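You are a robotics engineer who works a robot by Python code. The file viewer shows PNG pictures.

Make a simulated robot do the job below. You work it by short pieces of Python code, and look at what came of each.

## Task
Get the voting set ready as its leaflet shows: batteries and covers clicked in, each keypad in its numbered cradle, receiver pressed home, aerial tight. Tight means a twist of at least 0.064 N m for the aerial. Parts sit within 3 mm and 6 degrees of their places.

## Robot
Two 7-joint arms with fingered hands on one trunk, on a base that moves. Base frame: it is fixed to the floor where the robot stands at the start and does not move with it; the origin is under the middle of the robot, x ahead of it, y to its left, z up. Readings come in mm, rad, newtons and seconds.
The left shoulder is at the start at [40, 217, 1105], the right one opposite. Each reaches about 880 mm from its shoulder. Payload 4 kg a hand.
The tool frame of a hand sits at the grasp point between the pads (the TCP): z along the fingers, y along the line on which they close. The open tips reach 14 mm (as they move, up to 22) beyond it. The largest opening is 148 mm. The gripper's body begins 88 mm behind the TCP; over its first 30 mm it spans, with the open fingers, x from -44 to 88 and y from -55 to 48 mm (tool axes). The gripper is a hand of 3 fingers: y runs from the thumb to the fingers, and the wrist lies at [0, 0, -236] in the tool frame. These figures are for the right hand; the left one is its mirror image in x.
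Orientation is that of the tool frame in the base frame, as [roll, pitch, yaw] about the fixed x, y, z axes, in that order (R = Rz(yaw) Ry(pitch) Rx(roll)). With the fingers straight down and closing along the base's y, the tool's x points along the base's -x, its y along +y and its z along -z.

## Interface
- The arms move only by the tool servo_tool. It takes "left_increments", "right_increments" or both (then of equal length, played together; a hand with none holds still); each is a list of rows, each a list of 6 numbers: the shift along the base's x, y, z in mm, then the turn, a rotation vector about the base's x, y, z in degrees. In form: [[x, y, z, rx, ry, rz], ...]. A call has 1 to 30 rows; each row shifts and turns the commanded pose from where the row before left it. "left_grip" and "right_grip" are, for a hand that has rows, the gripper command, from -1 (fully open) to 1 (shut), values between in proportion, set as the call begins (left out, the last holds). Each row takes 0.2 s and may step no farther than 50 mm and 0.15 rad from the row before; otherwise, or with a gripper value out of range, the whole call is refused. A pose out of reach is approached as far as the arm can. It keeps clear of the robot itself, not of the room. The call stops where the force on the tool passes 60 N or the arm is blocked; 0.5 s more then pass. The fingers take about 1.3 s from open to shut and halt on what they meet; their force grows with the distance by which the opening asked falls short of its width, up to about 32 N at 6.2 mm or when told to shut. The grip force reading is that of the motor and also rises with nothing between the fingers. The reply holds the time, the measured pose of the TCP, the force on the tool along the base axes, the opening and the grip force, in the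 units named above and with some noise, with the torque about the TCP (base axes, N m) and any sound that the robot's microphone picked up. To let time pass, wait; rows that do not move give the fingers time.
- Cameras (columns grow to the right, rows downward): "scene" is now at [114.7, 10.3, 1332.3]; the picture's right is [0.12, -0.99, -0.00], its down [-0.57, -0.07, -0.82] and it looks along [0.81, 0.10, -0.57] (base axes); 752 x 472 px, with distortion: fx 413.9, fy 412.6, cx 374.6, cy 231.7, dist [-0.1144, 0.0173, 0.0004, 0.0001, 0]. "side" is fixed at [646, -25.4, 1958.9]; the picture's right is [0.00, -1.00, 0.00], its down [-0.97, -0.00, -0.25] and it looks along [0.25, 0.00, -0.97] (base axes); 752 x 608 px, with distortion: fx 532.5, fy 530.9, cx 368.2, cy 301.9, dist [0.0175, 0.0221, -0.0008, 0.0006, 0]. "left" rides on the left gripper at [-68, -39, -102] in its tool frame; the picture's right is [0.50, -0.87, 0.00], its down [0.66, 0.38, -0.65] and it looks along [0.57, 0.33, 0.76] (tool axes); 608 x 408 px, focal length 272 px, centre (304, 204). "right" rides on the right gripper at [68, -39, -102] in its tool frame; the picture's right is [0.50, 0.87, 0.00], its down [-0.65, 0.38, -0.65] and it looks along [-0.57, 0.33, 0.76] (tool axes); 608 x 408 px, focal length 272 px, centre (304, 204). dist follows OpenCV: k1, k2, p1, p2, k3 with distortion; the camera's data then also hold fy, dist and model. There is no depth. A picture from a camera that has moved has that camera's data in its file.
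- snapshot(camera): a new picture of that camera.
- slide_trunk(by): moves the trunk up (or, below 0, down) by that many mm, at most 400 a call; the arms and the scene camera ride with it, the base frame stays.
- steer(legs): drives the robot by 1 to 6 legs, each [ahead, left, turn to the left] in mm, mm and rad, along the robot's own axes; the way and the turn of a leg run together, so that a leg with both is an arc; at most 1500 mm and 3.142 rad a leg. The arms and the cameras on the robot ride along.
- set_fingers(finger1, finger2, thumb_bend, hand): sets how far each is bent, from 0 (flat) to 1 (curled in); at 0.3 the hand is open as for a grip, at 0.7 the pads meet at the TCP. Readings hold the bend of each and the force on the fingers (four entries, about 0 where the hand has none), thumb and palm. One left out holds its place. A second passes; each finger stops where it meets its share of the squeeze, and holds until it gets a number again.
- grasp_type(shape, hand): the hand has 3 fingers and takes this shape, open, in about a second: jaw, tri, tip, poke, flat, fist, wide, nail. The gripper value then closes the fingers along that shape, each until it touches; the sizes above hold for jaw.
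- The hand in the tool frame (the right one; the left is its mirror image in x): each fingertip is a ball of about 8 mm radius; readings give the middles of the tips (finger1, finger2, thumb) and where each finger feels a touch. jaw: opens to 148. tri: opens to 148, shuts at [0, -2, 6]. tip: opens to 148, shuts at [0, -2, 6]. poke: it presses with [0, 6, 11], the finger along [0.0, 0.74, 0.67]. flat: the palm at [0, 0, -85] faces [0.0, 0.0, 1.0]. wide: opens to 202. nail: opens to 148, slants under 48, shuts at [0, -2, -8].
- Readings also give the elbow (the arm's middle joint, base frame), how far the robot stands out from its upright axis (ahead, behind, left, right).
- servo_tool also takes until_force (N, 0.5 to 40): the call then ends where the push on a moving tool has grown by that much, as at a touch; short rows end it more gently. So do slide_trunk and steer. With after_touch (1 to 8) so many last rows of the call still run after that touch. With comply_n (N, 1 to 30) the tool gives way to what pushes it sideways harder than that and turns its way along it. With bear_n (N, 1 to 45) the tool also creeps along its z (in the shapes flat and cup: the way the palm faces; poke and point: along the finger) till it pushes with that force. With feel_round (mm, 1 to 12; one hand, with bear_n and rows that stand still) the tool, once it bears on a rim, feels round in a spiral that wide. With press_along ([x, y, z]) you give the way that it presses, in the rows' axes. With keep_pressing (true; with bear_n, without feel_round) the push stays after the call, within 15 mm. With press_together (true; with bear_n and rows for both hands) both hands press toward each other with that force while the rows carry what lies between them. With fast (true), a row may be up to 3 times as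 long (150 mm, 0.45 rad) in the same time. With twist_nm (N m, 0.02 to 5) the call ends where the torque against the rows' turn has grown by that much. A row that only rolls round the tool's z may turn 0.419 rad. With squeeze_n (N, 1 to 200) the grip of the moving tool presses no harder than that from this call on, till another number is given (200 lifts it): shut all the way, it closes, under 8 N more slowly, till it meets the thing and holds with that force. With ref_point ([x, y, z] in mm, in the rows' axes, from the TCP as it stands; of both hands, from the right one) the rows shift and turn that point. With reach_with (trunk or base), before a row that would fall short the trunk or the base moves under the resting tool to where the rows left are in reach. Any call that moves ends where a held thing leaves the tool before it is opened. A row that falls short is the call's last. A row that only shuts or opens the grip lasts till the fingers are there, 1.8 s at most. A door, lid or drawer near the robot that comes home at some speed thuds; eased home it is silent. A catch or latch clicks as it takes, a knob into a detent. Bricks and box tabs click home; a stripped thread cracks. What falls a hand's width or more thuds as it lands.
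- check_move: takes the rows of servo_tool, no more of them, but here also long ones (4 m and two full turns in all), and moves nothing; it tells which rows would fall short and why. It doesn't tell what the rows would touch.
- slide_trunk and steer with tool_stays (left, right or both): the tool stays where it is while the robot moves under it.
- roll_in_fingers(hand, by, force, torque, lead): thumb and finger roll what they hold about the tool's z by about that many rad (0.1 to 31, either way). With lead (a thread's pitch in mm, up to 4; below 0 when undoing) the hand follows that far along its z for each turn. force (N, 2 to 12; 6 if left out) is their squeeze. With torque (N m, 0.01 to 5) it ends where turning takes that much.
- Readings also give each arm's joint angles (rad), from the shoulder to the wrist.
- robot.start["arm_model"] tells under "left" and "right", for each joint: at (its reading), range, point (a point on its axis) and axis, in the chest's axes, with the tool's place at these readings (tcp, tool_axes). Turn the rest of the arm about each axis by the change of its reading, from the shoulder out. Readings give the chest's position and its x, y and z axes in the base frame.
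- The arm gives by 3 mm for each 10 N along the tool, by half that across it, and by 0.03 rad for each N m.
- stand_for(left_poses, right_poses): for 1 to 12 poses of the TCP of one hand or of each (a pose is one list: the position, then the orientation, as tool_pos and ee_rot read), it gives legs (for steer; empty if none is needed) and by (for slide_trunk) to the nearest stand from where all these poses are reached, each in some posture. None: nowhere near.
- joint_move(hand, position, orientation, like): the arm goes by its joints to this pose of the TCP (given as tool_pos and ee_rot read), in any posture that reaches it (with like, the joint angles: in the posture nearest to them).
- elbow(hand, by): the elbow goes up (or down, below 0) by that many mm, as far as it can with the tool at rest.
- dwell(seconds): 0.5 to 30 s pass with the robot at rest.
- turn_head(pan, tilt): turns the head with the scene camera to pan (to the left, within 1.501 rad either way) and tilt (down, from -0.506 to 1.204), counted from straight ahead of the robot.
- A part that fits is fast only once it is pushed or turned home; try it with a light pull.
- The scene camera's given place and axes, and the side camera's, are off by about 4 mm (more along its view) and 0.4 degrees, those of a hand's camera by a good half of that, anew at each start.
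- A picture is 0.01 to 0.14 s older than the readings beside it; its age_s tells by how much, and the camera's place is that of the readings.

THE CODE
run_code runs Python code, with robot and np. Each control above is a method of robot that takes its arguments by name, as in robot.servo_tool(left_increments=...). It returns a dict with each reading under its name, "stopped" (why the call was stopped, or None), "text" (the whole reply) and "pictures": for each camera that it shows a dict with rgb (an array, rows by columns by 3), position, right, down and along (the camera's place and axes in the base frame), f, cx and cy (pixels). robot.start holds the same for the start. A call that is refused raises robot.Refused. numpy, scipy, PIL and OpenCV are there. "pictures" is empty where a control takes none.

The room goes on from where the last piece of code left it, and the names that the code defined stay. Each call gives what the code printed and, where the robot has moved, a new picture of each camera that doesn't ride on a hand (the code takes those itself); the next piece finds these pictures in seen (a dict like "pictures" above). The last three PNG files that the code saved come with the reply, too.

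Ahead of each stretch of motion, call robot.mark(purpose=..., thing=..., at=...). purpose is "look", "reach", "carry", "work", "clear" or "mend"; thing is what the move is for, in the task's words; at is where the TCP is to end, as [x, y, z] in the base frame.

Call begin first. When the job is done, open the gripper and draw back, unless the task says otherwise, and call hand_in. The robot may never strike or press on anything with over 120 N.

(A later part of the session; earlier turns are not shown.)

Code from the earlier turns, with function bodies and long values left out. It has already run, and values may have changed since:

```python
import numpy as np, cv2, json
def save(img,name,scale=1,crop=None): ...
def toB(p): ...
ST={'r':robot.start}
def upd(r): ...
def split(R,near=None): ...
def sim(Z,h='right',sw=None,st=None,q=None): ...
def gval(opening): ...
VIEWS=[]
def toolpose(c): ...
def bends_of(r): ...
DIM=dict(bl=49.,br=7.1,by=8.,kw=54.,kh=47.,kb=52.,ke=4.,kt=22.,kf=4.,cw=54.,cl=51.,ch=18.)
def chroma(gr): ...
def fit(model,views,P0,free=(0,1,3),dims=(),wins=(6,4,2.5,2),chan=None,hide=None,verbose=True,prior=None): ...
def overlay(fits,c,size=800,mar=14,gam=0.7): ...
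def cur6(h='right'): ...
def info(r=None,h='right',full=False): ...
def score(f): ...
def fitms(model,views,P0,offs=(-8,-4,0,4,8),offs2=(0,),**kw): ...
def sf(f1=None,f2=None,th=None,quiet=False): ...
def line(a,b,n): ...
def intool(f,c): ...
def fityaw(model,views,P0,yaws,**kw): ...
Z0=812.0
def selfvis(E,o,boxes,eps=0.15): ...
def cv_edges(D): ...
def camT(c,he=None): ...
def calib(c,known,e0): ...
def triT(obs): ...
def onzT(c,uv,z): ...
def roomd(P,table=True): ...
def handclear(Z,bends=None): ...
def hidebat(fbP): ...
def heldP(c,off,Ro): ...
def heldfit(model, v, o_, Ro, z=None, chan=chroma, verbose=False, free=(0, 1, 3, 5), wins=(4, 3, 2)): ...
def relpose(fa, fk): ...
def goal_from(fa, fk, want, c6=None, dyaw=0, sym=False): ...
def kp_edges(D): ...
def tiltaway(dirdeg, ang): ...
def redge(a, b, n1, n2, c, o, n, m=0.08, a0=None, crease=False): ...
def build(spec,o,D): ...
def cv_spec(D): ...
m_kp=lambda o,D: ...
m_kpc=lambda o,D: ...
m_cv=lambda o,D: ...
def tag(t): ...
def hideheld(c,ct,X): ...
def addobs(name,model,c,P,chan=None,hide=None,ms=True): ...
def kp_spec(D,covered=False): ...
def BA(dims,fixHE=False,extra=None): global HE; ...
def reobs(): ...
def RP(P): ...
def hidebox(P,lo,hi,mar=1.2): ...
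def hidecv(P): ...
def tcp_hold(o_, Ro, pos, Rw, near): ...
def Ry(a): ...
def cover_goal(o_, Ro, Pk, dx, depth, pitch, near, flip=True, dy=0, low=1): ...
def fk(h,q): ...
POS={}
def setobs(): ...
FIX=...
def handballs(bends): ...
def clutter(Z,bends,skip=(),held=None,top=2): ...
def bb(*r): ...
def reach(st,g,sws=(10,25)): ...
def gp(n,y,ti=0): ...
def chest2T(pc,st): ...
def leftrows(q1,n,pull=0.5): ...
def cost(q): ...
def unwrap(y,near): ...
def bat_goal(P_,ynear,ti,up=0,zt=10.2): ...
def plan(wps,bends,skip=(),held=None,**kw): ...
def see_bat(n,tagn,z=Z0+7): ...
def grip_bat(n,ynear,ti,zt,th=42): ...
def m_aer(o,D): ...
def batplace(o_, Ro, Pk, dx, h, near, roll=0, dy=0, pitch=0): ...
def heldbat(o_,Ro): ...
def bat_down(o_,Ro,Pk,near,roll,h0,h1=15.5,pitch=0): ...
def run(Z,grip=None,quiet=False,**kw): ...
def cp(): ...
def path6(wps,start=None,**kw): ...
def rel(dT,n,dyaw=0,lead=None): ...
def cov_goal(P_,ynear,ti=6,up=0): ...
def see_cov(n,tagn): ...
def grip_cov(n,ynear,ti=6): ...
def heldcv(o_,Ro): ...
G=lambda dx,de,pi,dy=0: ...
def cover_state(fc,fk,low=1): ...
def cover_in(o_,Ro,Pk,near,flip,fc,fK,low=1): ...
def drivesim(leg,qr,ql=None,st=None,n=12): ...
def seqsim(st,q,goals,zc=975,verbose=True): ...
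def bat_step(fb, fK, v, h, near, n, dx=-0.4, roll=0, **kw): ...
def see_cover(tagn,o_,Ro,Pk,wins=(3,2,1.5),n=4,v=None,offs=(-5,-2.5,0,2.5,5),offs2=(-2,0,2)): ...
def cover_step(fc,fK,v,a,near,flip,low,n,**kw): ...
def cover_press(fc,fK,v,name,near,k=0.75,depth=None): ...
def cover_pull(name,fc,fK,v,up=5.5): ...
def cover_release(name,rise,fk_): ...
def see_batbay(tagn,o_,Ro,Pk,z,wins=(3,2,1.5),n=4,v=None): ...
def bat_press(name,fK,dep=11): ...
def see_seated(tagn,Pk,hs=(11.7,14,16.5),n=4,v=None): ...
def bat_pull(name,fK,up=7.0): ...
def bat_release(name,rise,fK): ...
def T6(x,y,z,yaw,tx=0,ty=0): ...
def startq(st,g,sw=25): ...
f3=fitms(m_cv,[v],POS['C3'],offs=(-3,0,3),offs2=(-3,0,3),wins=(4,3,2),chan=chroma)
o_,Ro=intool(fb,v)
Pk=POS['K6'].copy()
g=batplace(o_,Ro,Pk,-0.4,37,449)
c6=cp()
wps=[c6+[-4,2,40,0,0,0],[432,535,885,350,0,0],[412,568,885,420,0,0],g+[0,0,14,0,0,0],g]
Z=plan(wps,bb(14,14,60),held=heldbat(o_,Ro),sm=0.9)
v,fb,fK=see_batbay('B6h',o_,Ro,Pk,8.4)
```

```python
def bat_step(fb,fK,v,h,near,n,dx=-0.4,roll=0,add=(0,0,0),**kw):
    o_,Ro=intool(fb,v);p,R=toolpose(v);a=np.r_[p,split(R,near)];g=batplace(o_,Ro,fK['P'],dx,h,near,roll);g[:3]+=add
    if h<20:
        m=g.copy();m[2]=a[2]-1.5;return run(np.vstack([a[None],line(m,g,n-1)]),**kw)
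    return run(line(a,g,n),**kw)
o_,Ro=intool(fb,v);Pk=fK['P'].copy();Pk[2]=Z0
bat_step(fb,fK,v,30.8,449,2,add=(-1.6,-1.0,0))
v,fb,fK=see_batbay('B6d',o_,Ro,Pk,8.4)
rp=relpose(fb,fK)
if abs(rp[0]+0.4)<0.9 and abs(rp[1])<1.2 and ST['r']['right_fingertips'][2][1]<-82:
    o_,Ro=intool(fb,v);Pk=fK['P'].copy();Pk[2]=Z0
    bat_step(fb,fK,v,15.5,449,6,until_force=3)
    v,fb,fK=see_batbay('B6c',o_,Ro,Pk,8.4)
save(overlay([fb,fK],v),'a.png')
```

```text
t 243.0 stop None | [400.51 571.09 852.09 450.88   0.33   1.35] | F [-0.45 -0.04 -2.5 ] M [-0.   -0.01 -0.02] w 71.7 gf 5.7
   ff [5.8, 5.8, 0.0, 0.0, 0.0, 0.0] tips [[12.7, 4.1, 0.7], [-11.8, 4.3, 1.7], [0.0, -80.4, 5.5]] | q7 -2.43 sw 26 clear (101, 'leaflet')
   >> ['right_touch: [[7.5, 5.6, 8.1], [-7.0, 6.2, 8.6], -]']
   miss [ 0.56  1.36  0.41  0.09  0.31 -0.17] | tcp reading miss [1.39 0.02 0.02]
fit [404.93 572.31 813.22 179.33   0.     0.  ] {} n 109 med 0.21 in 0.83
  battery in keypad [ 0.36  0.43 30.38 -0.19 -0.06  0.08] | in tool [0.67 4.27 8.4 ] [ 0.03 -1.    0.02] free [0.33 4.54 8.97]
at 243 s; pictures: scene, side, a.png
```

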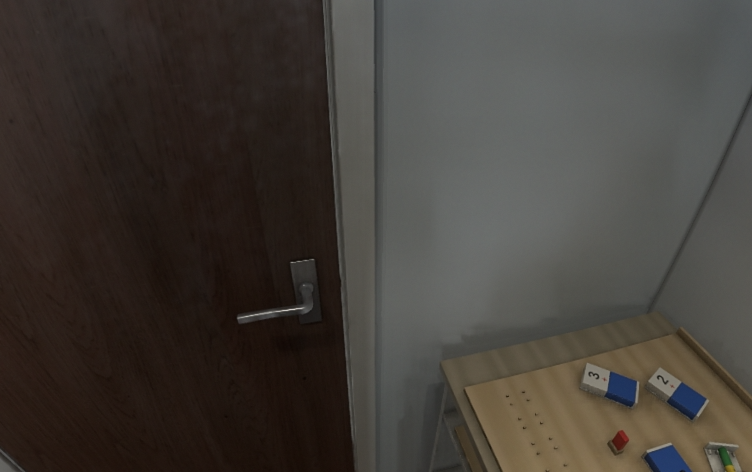

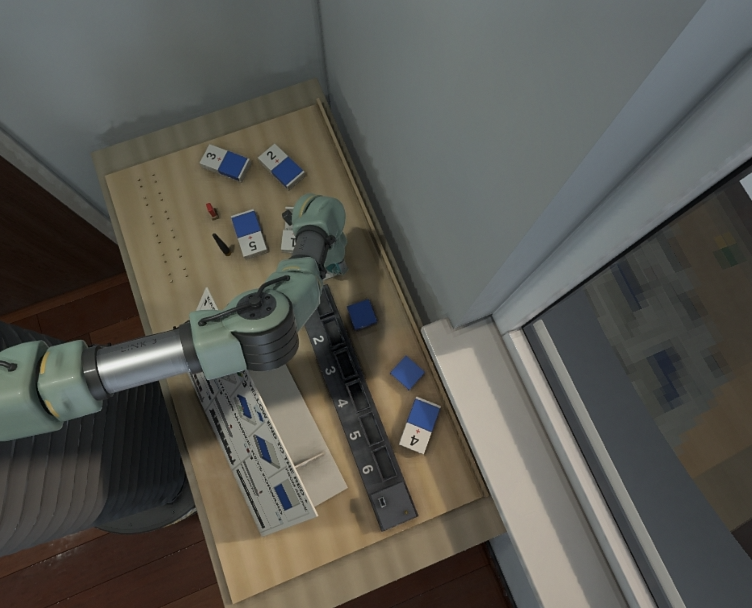

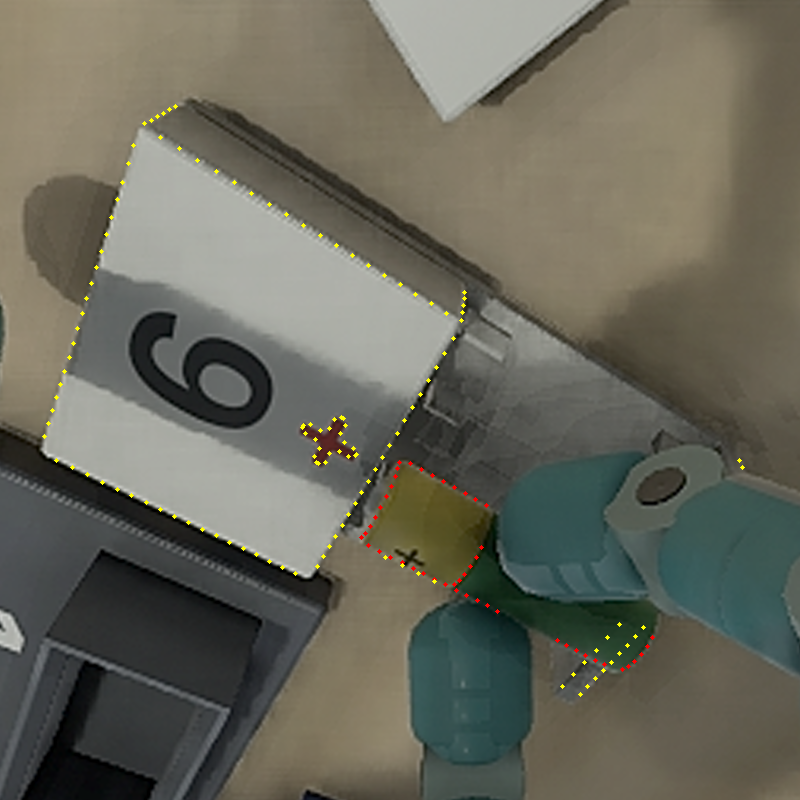

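```python
o_,Ro=intool(fb,v);Pk=fK['P'].copy();Pk[2]=Z0
bat_step(fb,fK,v,15.5,449,6,until_force=3,squeeze_n=30)
v,fb,fK=see_batbay('B6c',o_,Ro,Pk,8.4);print(ST['r']['right_bend'])
save(overlay([fb,fK],v),'a.png')
```

```text
t 244.5 stop None | [401.42 570.78 838.01 451.11  -0.28   1.49] | F [0.16 0.69 1.6 ] M [-0.03 -0.02 -0.01] w 82.6 gf 5.7
   ff [5.9, 6.0, 0.0, 0.1, 0.0, 0.1] tips [[12.7, 4.1, 0.7], [-12.0, 4.4, 0.7], [0.3, -93.5, 2.5]] | q7 -2.44 sw 28 clear (90, 'table')
   >> ['right_touch: [[6.7, 6.5, 7.6], [-7.5, 5.7, 8.8], -]']
   miss [ 0.14 -0.77  0.79  0.05 -0.3   0.06] | tcp reading miss [ 0.18 -0.12  0.28]
fit [405.33 571.44 812.62 179.5    0.     0.  ] {} n 121 med 0.29 in 0.81
  battery in keypad [-0.23  0.32 16.88 -0.58  0.55 -0.18] | in tool [0.3  4.37 8.4 ] [ 0.04 -1.    0.02] free [0.56 4.18 8.  ]
[0.7, 0.7, 0.27]
at 245 s; pictures: scene, side, a.png
```

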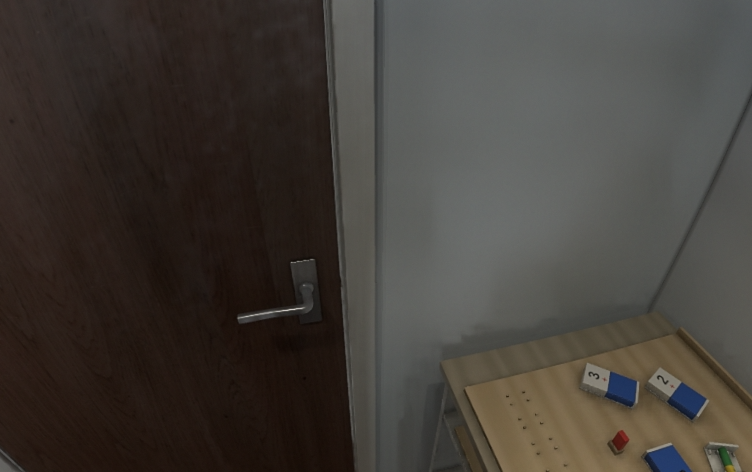

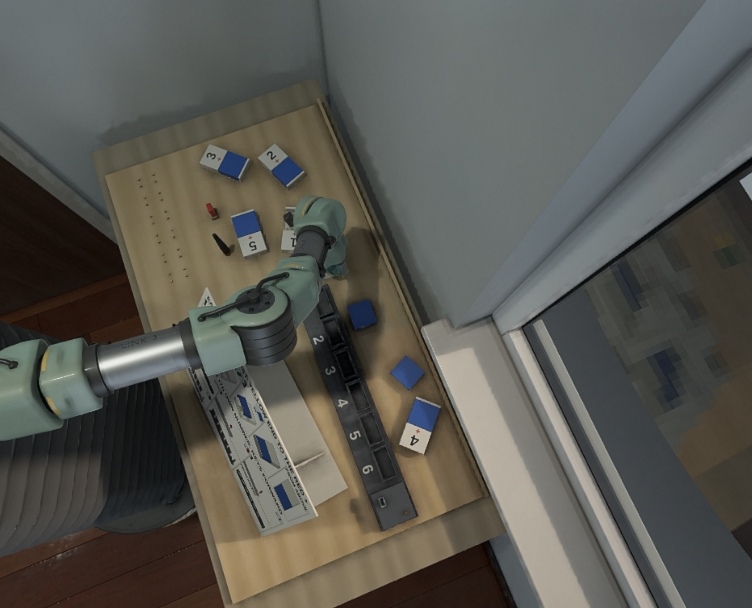

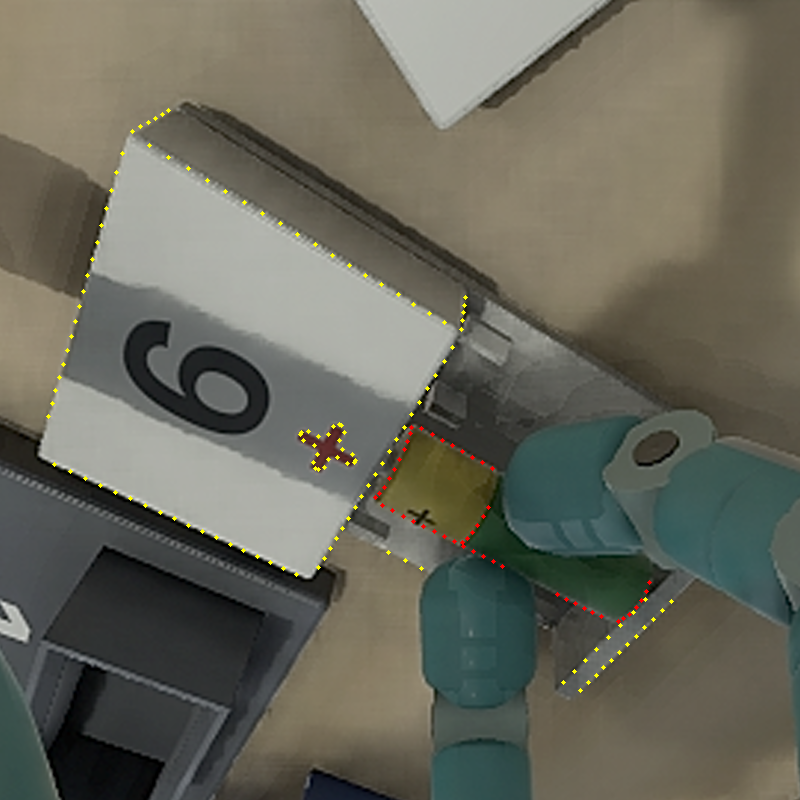

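```python
r=bat_press('6',fK,11.5)
v,fb,fK=see_seated('B6p',fK['P'])
save(overlay([fb,fK],v),'a.png')
```

```text
t 245.4 stop None | [400.95 571.64 836.69 450.98  -0.24   1.62] | F [1.65 0.64 2.3 ] M [-0.02 -0.03  0.  ] w 78.7 gf 11.0
   ff [10.6, 10.5, 0.0, 0.0, 0.0, 0.0] tips [[12.6, 1.2, 0.1], [-12.4, -0.1, 0.7], [-0.1, -92.2, 2.3]] | q7 -2.44 sw 28 clear (89, 'table')
   >> ['right_mean force: [0.17, -0.53, 1.74]', 'right_touch: [[7.1, 2.1, 7.9], [-7.0, 1.9, 7.7], -]']
t 247.3 stop None | [402.09 571.91 829.65 451.01  -0.15   1.5 ] | F [2.06 0.59 6.5 ] M [-0.01 -0.02  0.01] w 77.5 gf 13.5
   ff [13.0, 13.5, 0.0, 0.0, 0.0, 0.0] tips [[10.8, -0.2, -0.9], [-12.4, -0.1, 0.7], [-0.1, -91.0, 1.9]] | q7 -2.45 sw 28 clear (83, 'table')
   >> ['right_touch: [[6.2, 1.3, 6.6], [-6.9, 0.9, 4.8], -]', 'heard: snap']
   miss [ 1.14  0.27  4.47  0.04  0.09 -0.11] | tcp reading miss [2.58 0.68 5.51]
fit [401.7  571.79 811.83 179.14   0.     0.  ] {} n 104 med 0.22 in 0.79
  battery free [-0.32 -0.22 12.12  0.47  0.   -3.23] | on the middle line [-0.45 -0.   11.77]
at 247 s; pictures: scene, side, a.png
```

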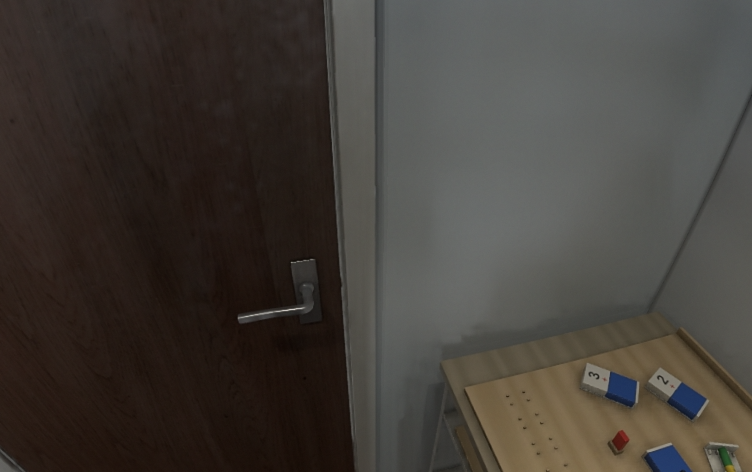

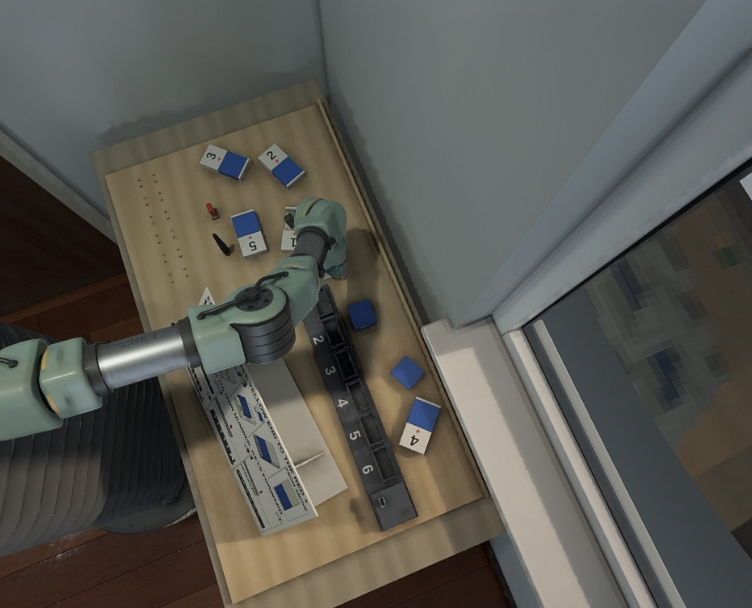

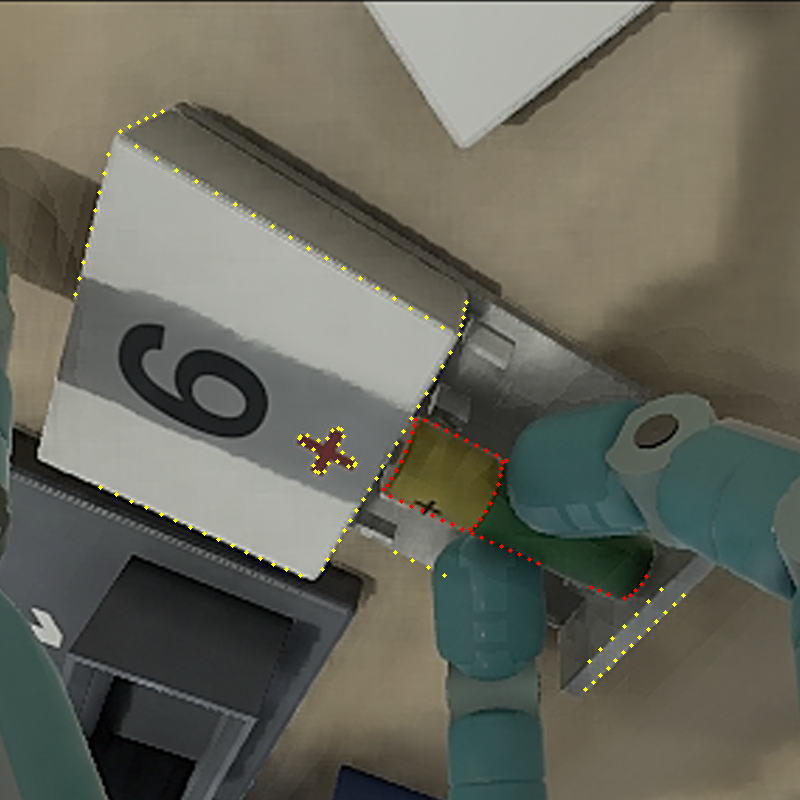

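```python
def crop(c,box,s,gam=0.55):
    im=(255*(c['flt'][box[1]:box[3],box[0]:box[2]]/255.).clip(0,1)**gam).astype(np.uint8)
    return cv2.resize(im,None,fx=s,fy=s,interpolation=cv2.INTER_CUBIC)
def tg(t):return [c for c in VIEWS if c.get('tag')==t][-1]
save(crop(tg('B6h'),(120,130,280,330),6,0.5),'a.png');save(crop(tg('B6a'),(310,200,608,320),4,0.5),'b.png')
print([c.get('tag') for c in VIEWS])
```

```text
['a0', 'scene1', 'B1a', 'B1b', 'scene2', 'side2', 'B1c', 'B1d', 'B1e', 'B1f', 'B1g', 'B1h', 'B1i', 'B1j', 'B1k', 'B1l', 'K4a', 'K4b', 'K4c', 'K4d', 'K4e', 'K4f', 'K4g', 'C1a', 'C1b', 'C1c', 'K4h', 'K4i', 'K4j', 'K4k', 'K4l', 'K4m', 'side3', 'F1a', 'B3a', 'B3b', 'B3g', 'K5a', 'K5b', 'K5c', 'K5d', 'K5e', 'K5f', 'K5g', 'C4a', 'C4b', 'C4g', 'C4h', 'C4h2', 'C4d', 'C4i', 'C4p', 'C4u', 'K5done', 'B2a', 'B2b', 'B2g', 'B2carry', 'B2carry2', 'B2h', 'B2d', 'B2c', 'B2q', 'B2p', 'B2u', 'B2r', 'C6a', 'C6b', 'C6g', 'C6h', 'C6d', 'C6i', 'C6p', 'K2u', 'K2u2', 'K2done', 'B5a', 'B5b', 'B5g', 'B5h', 'B5d', 'B5c', 'B5p', 'K1bu', 'K1br', 'B4a', 'B4b', 'B4g', 'B4h', 'B4d', 'B4c', 'B4p', 'K3bu', 'K3br', 'C5a', 'C5b', 'C5g', 'C5h', 'C5d', 'C5i', 'C5p', 'K3u', 'K3done', 'F3a', 'B6a', 'B6b', 'B6c', 'B6g', 'B6h', 'B6d', 'B6c', 'B6p']
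at 247 s; pictures: a.png, b.png
```

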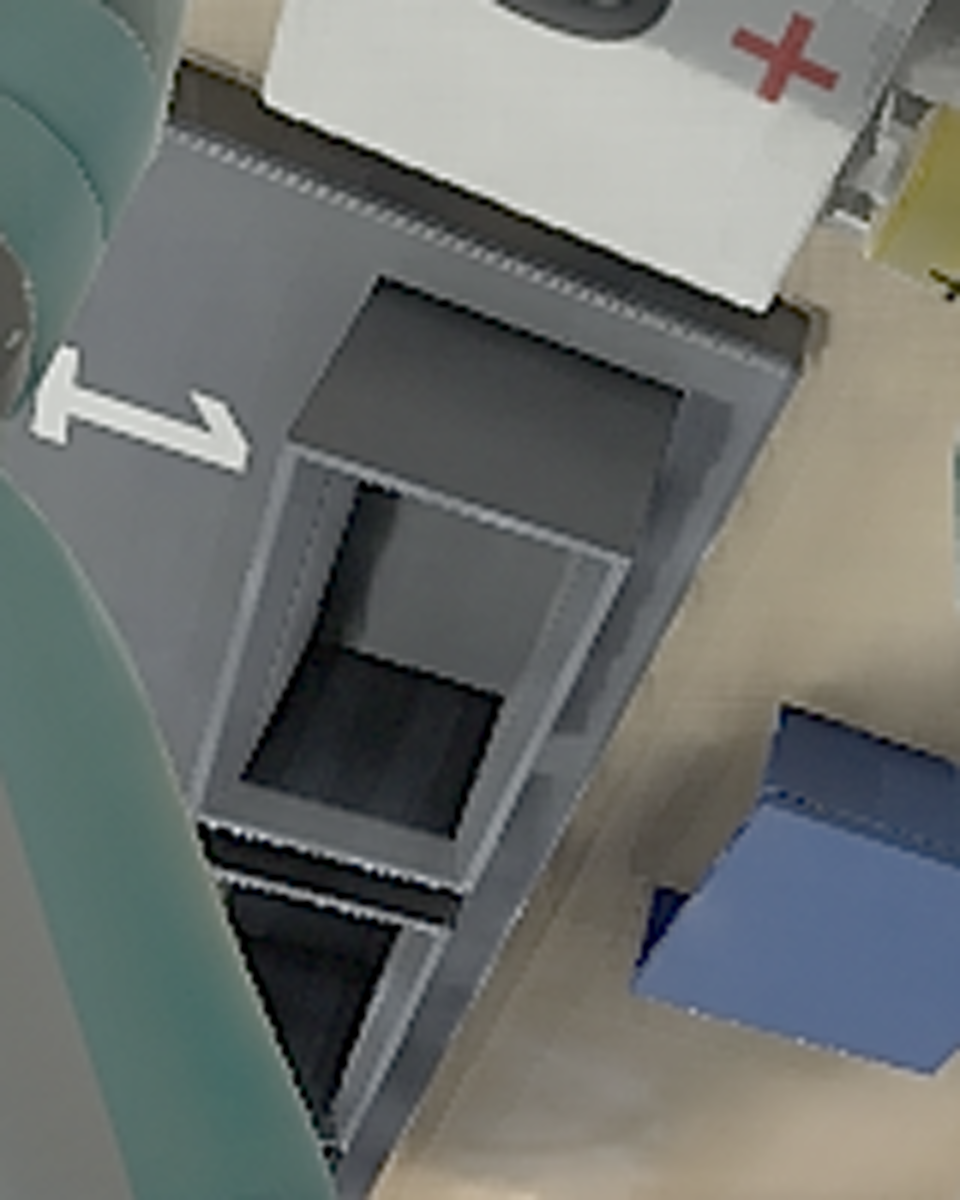

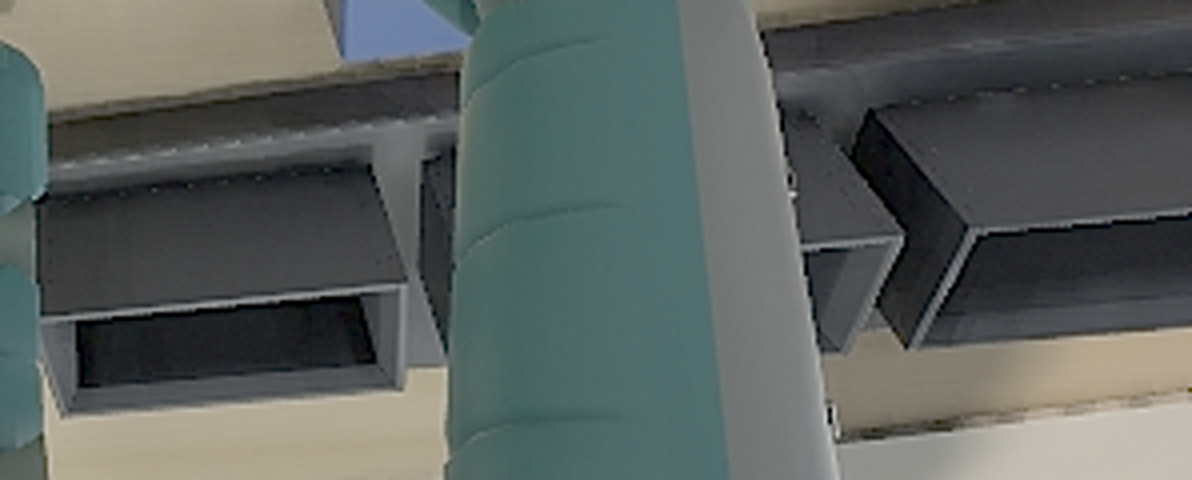

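```python
A=tg('B6h');Bv=tg('B6a')
ua=lambda x,y:np.array([120+(x+.5)/6-.5,130+(y+.5)/6-.5]);ub=lambda x,y:np.array([310+(x+.5)/4-.5,200+(y+.5)/4-.5])
for n,a,b in[('+X-Y',(472,895),(407,283)),('-X-Y',(195,818),(403,388)),('-X+Y',(291,440),(62,418)),('+X+Y',(632,560),(38,318)),('in -X-Y',(240,778),(376,364))]:
    print(n,triT([(A,ua(*a)),(Bv,ub(*b))]))
for z in(820,822,824):
    print(z,[onzT(A,ua(*a),z) for a in[(380,277),(685,395),(318,645),(503,697),(800,368)]])
print(onzT(A,ua(810,322),812),onzT(A,ua(182,62),812))
for z in(843,845,847):print(z,[onzT(A,ua(*a),z) for a in[(240,778),(455,838)]])
print(DIM)
```

```text
+X-Y (array([377.31, 460.33, 848.95]), [0.3, 0.3])
-X-Y (array([346.15, 460.17, 848.77]), [0.3, 0.3])
-X+Y (array([344.63, 522.43, 848.49]), [0.0, 0.0])
+X+Y (array([376.37, 521.45, 847.97]), [0.3, 0.3])
in -X-Y (array([348.79, 464.1 , 845.06]), [0.1, 0.1])
820 [array([343.78, 519.67, 820.  ]), array([376.98, 519.68, 820.  ]), array([349.56, 458.21, 820.  ]), array([372.9 , 459.41, 820.  ]), array([386.76, 529.31, 820.  ])]
822 [array([344.06, 521.41, 822.  ]), array([376.79, 521.42, 822.  ]), array([349.76, 460.83, 822.  ]), array([372.76, 462.01, 822.  ]), array([386.42, 530.91, 822.  ])]
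824 [array([344.33, 523.15, 824.  ]), array([376.59, 523.16, 824.  ]), array([349.95, 463.44, 824.  ]), array([372.62, 464.61, 824.  ]), array([386.08, 532.52, 824.  ])]
[386.65 529.61 812.  ] [319.49 529.76 812.  ]
843 [array([348.47, 460.71, 843.  ]), array([373.13, 460.96, 843.  ])]
845 [array([348.72, 463.8 , 845.  ]), array([372.96, 464.04, 845.  ])]
847 [array([348.97, 466.89, 847.  ]), array([372.79, 467.13, 847.  ])]
{'bl': 48.6920007246575, 'br': 7.016563789645347, 'by': 8.221181535964977, 'kw': 53.8, 'kh': 46.9, 'kb': 51.6, 'ke': 4.8, 'kt': 22.0, 'kf': 4.7, 'cw': 53.420440551565854, 'cl': 50.699713948506776, 'ch': 17.11404226587001, 'kc': 1.3, 'kz': 0.5, 'px': 8.45, 'pl': 4.510215612965476, 'pw': 0.9105250242628329, 'cc': 0.5039491493668553, 'ck': 2.260859425751243, 'az0': 10, 'az1': 55, 'ah': 116, 'ar0': 6.3, 'ar1': 6.3, 'ar2': 3.5}
at 247 s; pictures: none, as the robot has not moved
```

```python
print(onzT(v,np.array([0,0]),834)[:0],fit(m_kp,[tg('F3a')],POS['K1'],free=(0,1,3),wins=(4,3,2))['P'],fit(m_kp,[tg('F3a')],fK['P']+[3,0,0,0,0,0],free=(0,1,3),wins=(4,3,2))['P'])
Pk=fK['P'].copy();Pk[2]=Z0
c6=cp();zc=cur6()[2]
a=c6.copy();a[2]=zc+6.5;b=a+[3,5.5,1,0,0,0];c=a+[6,11,0,0,0,0];d=c.copy();d[2]=zc+0.5
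robot.mark(purpose='work',thing='battery of keypad 6 (light pull)',at=toB(d[:3]).tolist())
run(np.array([c6,(c6+a)/2,a,b,c,(c+d)/2,d]))
Pk[:2]+=[6,11]
v,fb,fK=see_seated('B6u',Pk)
save(overlay([fb,fK],v),'a.png');save(v['rgb'],'b.png',1.5)
```

```text
fit [373.06 696.37 812.   245.05   0.     0.  ] {} n 86 med 0.2 in 0.88
fit [406.42 572.5  811.83 179.34   0.     0.  ] {} n 125 med 0.16 in 0.90
[] [373.06 696.37 812.   245.05   0.     0.  ] [406.42 572.5  811.83 179.34   0.     0.  ]
t 248.9 stop None | [407.98 583.04 832.13 450.98  -0.19   1.62] | F [-0.56  0.22 -0.6 ] M [ 0.01 -0.02  0.  ] w 78.2 gf 12.4
   ff [11.9, 13.3, 0.0, 0.0, 0.0, 0.0] tips [[11.4, 1.6, -0.3], [-12.4, -0.1, 0.7], [-0.1, -91.0, 1.9]] | q7 -2.48 sw 27 clear (84, 'table')
   >> ['right_touch: [[6.0, 2.8, 6.3], [-6.4, 0.5, 6.1], -]']
   miss [ 0.84  0.35  1.97 -0.    0.04  0.01] | tcp reading miss [ 1.28 -0.14  0.75]
fit [407.96 582.73 813.15 177.73   0.     0.  ] {} n 109 med 0.32 in 0.62
  battery free [-0.47 -0.47 12.67  0.79  0.   -2.51] | on the middle line [-0.76  0.   11.89]
at 249 s; pictures: scene, side, a.png, b.png
```

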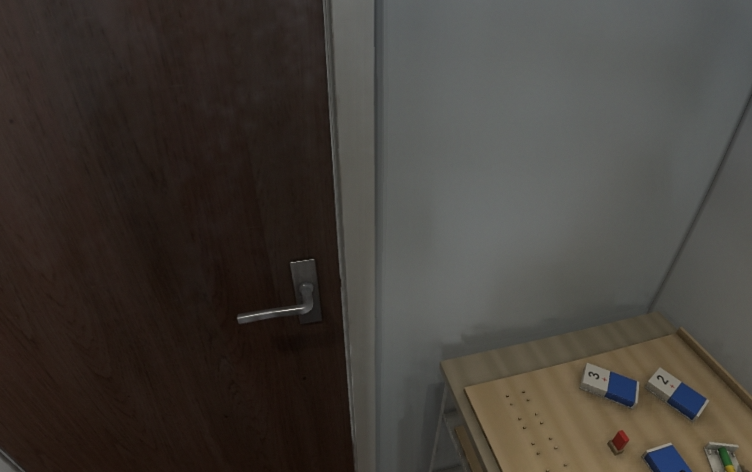

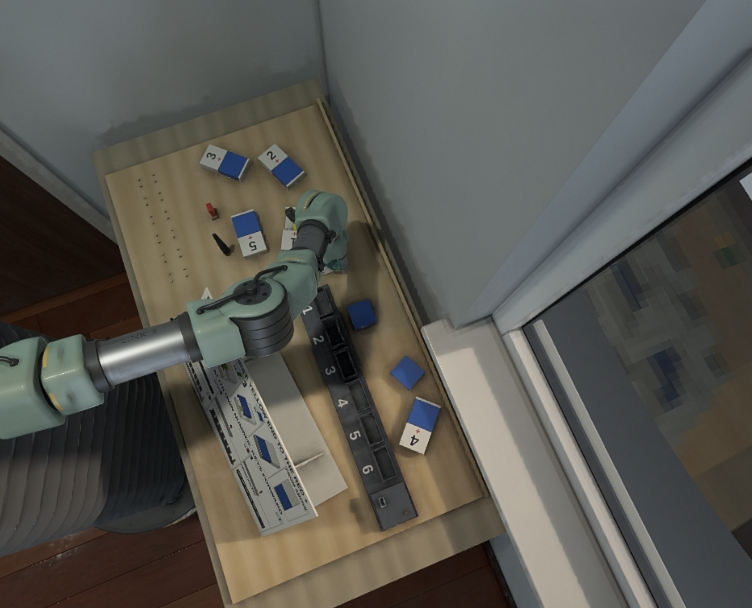

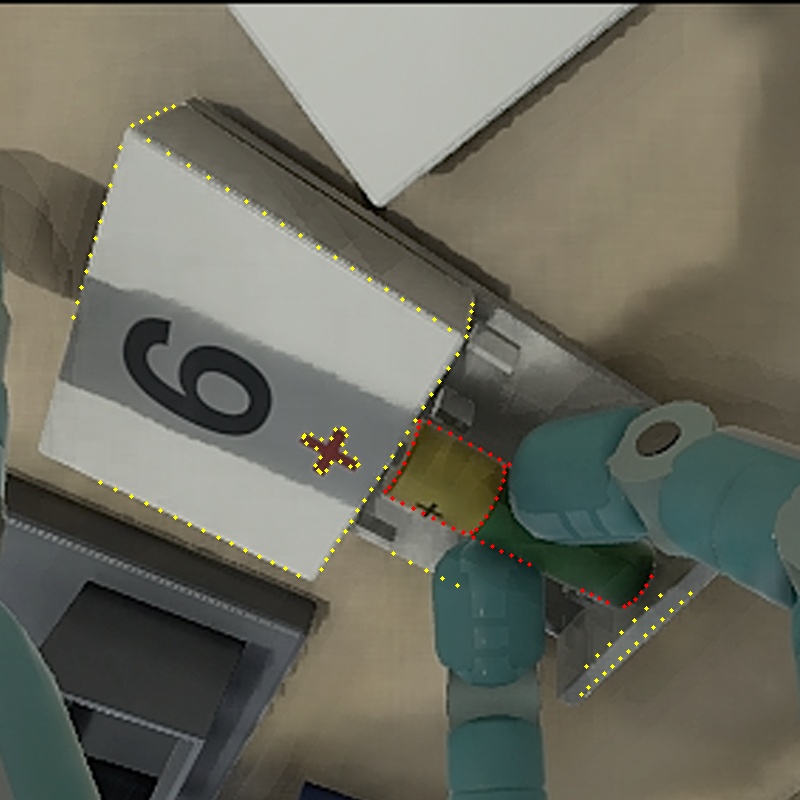

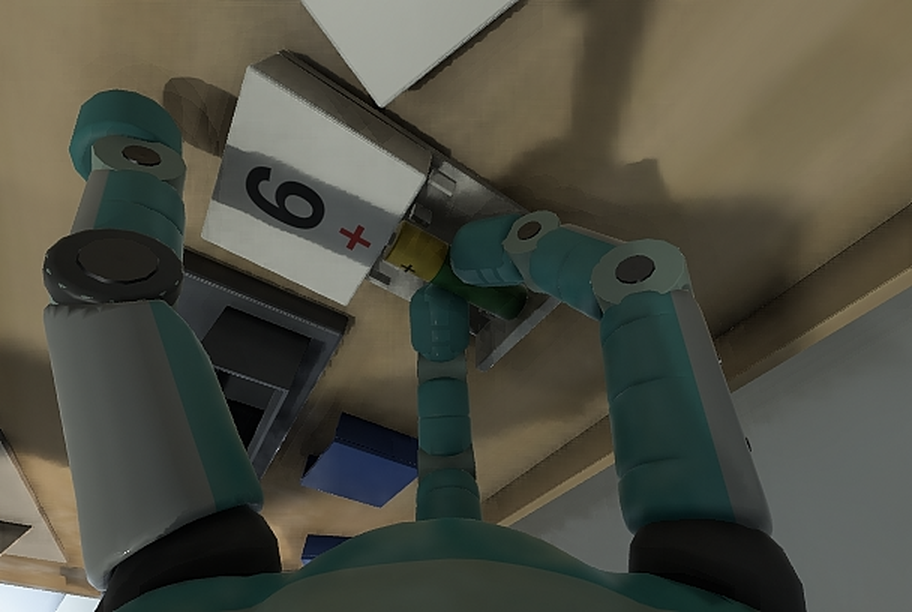

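```python
robot.mark(purpose='clear',thing='keypad 6',at=toB(cur6()[:3]+[0,0,40]).tolist())
sf(18,18)
v,fb,fK=see_seated('B6r',fK['P']);POS['K6']=fK['P'].copy();POS['K6'][2]=Z0
POS['K1']=np.array([372.3,696.2,Z0,245.2,0,0])
FIX['barplate']=(np.zeros(6),[308,12,812],[387,531,823]);FIX['cradles']=(np.zeros(6),[344,98,812],[378,523,849]);setobs()
c6=cp();g=cov_goal(POS['C3'],268,3,30);print(g)
Z1=np.array([c6,c6+[0,0,6,0,0,0],c6+[0,0,20,0,0,0],c6+[0,-1,35,-1,0,0]])
wps=[[418,540,892,395,0,0],[435,480,892,325,0,-1],g+[0,0,12,0,0,0],g]
Z=path6(wps,start=Z1[-1],sm=0.8);sim(np.vstack([Z1,Z[1:]]));cl=clutter(Z,bb(46,46,46),(),None,4);print(len(Z),cl,clutter(Z[:6],bb(30,30,85),(),None,2),clutter([cov_goal(POS['C3'],268,3)],bb(46,46,46),('C3',),None,3))
if cl[0][1]>5:
    run(Z1,quiet=True)
    robot.mark(purpose='reach',thing='cover for keypad 6',at=toB(cov_goal(POS['C3'],268,3)[:3]).tolist())
    run(path6(wps,sm=0.8),grip=gval(76),squeeze_n=32)
    v,f=see_cov('C3','C3a')
    save(overlay(f,v,600),'a.png');save(v['rgb'],'b.png',1.5)
```

```text
t 250.2 stop None | [407.94 582.98 832.16 451.    -0.2    1.58] | F [-0.56 -0.32  0.8 ] M [ 0.02 -0.02  0.02] w 88.4 gf 0.3
   ff [0.2, 0.2, 0.1, 0.0, 0.0, 0.1] tips [[17.2, 9.4, 5.1], [-16.9, 8.8, 4.9], [0.7, -92.3, 2.6]] | q7 -2.48 sw 27 clear (84, 'table')
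   >> ['right_mean force: [0.03, -0.07, -0.02]']
fit [409.38 583.27 813.04 178.29   0.     0.  ] {} n 115 med 0.29 in 0.77
  battery free [ 0.04 -0.18 12.67 -0.62  0.   -3.79] | on the middle line [-0.08 -0.   12.37]
[452.09 438.93 860.49 268.77  -0.06  -3.  ]
  sim sw=None: rows 28 maxerr 0.0 minclear 38 backwall @row 19; end q [ 1.    1.55 -1.73  1.18 -1.57  1.    0.53] sw 38 q7 range -2.49..0.53
26 [('K6', 17.4, 0, 53), ('C3', 17.9, 25, 35), ('lip', 18.5, 25, 53), ('cradles', 26.4, 18, 35)] [('K6', 15.6, 0, 17), ('cradles', 34.0, 5, 35)] [('lip', 7.2, 0, 47), ('barplate', 30.5, 0, 14), ('cradles', 34.8, 0, 9)]
t 256.7 stop None | [451.34 437.79 858.93 268.92  -0.06  -2.91] | F [-0.06  0.67 -0.1 ] M [-0.02  0.02  0.04] w 76.1 gf 0.0
   ff [0.0, 0.0, 0.0, 0.1, 0.0, 0.0] tips [[38.8, 23.8, 5.5], [-40.0, 23.4, 6.1], [0.2, -46.1, 6.4]] | q7 0.53 sw 38 clear (66, 'backwall')
   miss [-0.75 -1.13 -1.55  0.15  0.    0.09] | tcp reading miss [ 0.08 -1.51 -0.89]
fit [432.53 438.   812.    -1.29   0.     0.  ] {} n 68 med 0.19 in 0.96
   free [432.72 437.75 812.47  -1.32   0.22  -0.07] in tool [ 0.15 21.17 45.92] score 65
at 257 s; pictures: scene, side, a.png, b.png
```

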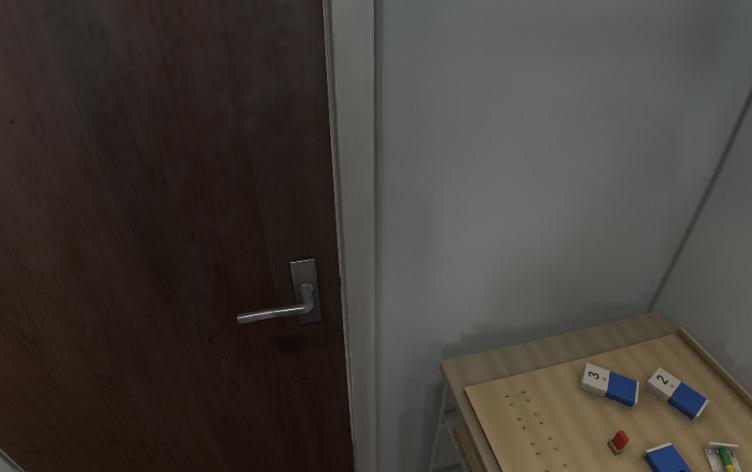

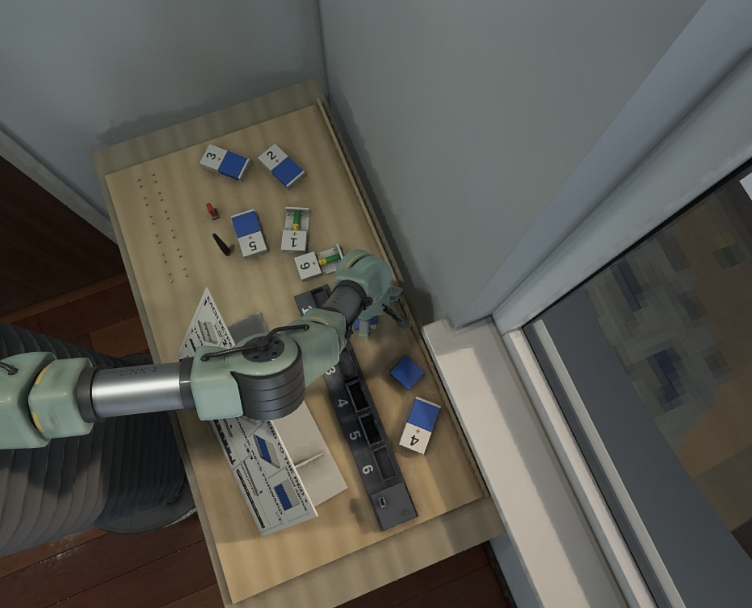

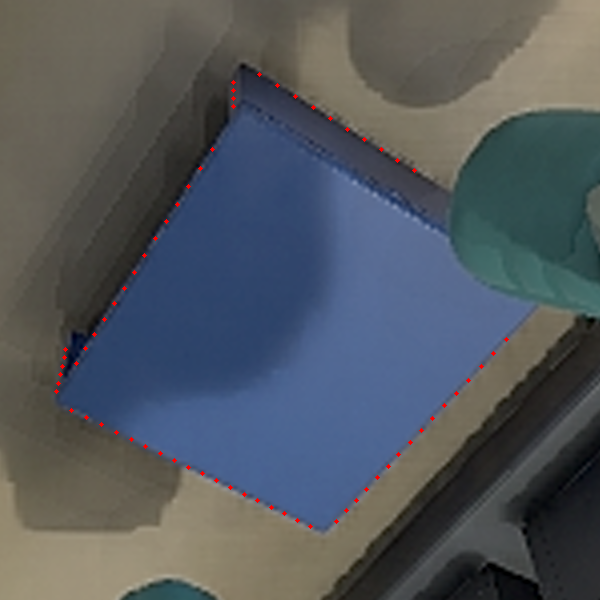

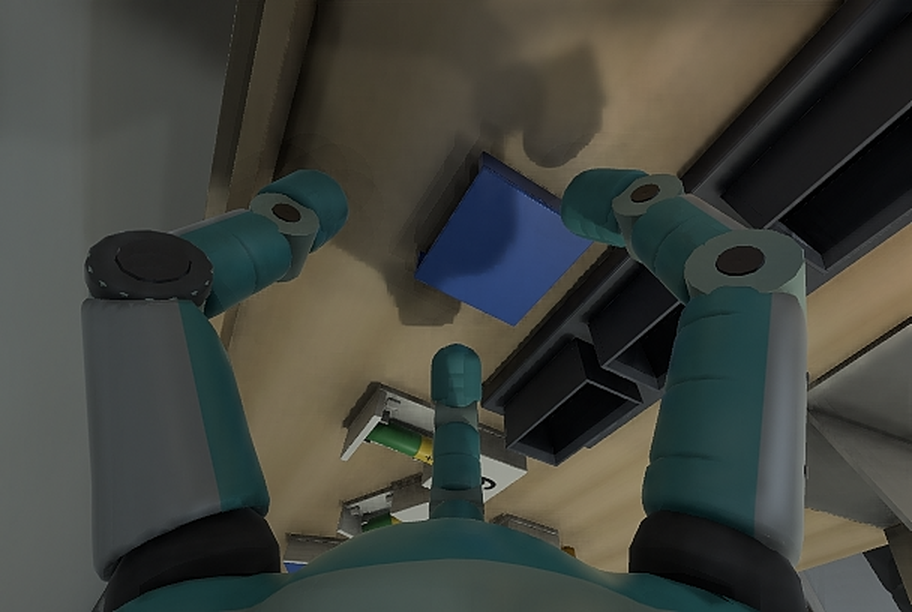

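```python
v,fc=grip_cov('C3',268,3)
save(overlay(fc,v,600),'b.png')
o_,Ro=intool(fc,v);POS.pop('C3');setobs();Pk=POS['K6'].copy();flip=bool(Ro[1,0]<0);print('flip',flip)
g=cover_goal(o_,Ro,Pk,-3,-9,6,268,flip,0,1);print(g)
c6=cp();wps=[c6+[-2,2,42,0,0,0],[432,540,882,268,0,-6],g+[0,0,12,0,0,0],g]
Z=plan(wps,bends_of(ST['r']),held=heldcv(o_,Ro),sm=0.8);print(len(Z))
print(clutter([cover_goal(o_,Ro,Pk,1.4,17,0,268,flip,0,1)],bb(43,43,46),('K6',),None,3))
if abs(o_[1]-12)<3 and abs(o_[2]-16)<2.5 and min(ST['r']['right_finger forces'][:2])>8:
    robot.mark(purpose='carry',thing='cover for keypad 6',at=toB(cover_goal(o_,Ro,Pk,1.4,8,0,268,flip,0,1)[:3]).tolist())
    run(Z)
    v,fc,fK=see_cover('C3h',o_,Ro,Pk)
    print(np.round(cover_state(fc,fK,1),2))
    save(overlay([fc,fK],v),'a.png')
```

```text
t 257.9 stop None | [449.05 436.01 828.93 269.04   0.02  -2.9 ] | F [-0.02 -0.32  0.  ] M [ 0.   -0.05 -0.02] w 76.1 gf 0.0
   ff [0.0, 0.1, 0.0, 0.0, 0.1, 0.0] tips [[38.8, 23.8, 5.5], [-40.0, 23.4, 6.1], [0.2, -46.1, 6.4]] | q7 0.51 sw 42 clear (60, 'sill')
   miss [-2.14 -1.57 -1.56  0.33  0.09  0.1 ] | tcp reading miss [-1.4  -0.51 -1.79]
fit [431.93 437.21 812.    -1.28   0.     0.  ] {} n 74 med 0.16 in 0.84
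   free [432.11 436.96 812.31  -1.51   0.47  -0.18] in tool [-0.89 17.97 16.04] score 70
t 258.7 stop None | [449.23 435.84 828.77 269.06  -0.03  -2.91] | F [0.18 0.47 1.  ] M [0.01 0.05 0.  ] w 51.7 gf 10.2
   ff [10.3, 10.4, 0.0, 0.1, 0.0, 0.1] tips [[32.5, 12.4, 6.3], [-31.6, 13.5, 5.8], [0.2, -46.1, 6.4]] | q7 0.51 sw 42 clear (60, 'sill')
   >> ['right_mean force: [0.13, 0.08, 0.69]', 'right_touch: [[27.2, 11.6, 6.0], [-26.4, 12.7, 5.9], -]']
fit [440.61 435.63 813.55  -1.28   0.35  -2.65] {} n 66 med 0.11 in 0.97
   held [ 0.36  9.37 14.76] [[ 0.01 -1.    0.01]
 [-1.   -0.01 -0.  ]
 [ 0.   -0.01 -1.  ]]
flip True
[419.51 583.47 861.35 268.61  -0.5   -6.25]
  sim sw=None: rows 7 maxerr 0.0 minclear 62 sill @row 0; end q [ 1.02  1.34 -1.53  1.27 -1.99  1.21  0.89] sw 21 q7 range 0.52..0.89
  clutter [('K6', 8.4, 6, 66), ('lip', 10.2, 0, 47), ('cradles', 22.3, 4, 66)]
  check: every row is in reach
8
[('barplate', 7.4, 0, 15), ('cradles', 9.3, 0, 10), ('K1', 11.1, 0, 29)]
t 260.5 stop None | [420.22 584.39 863.03 268.71  -0.44  -6.35] | F [-0.04 -0.09 -0.6 ] M [0.   0.03 0.  ] w 52.5 gf 10.2
   ff [10.2, 10.2, 0.0, 0.1, 0.0, 0.0] tips [[32.5, 12.6, 5.8], [-31.4, 13.9, 5.7], [0.2, -46.1, 6.4]] | q7 0.89 sw 20 clear (98, 'leaflet')
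   >> ['right_touch: [[28.1, 13.2, 6.2], [-26.9, 13.5, 5.8], -]']
   miss [ 0.71  0.93  1.69  0.1   0.06 -0.1 ] | tcp reading miss [1.62 1.06 0.45]
fit [411.56 584.3  846.54  -2.18   0.42  -6.9 ] {} n 64 med 0.12 in 0.91
fit [411.43 580.14 815.6  178.05   0.     0.  ] {} n 65 med 0.12 in 0.68
  cover in keypad: centre [ 0.02 -4.16 30.94] roll/pitch/yaw [-0.42  6.9  -0.23] | in tool [ 0.21 10.43 15.43] score 41
[-0.62 -5.89  6.9  -4.26 -0.42 -0.23]
at 260 s; pictures: scene, side, b.png, a.png
```

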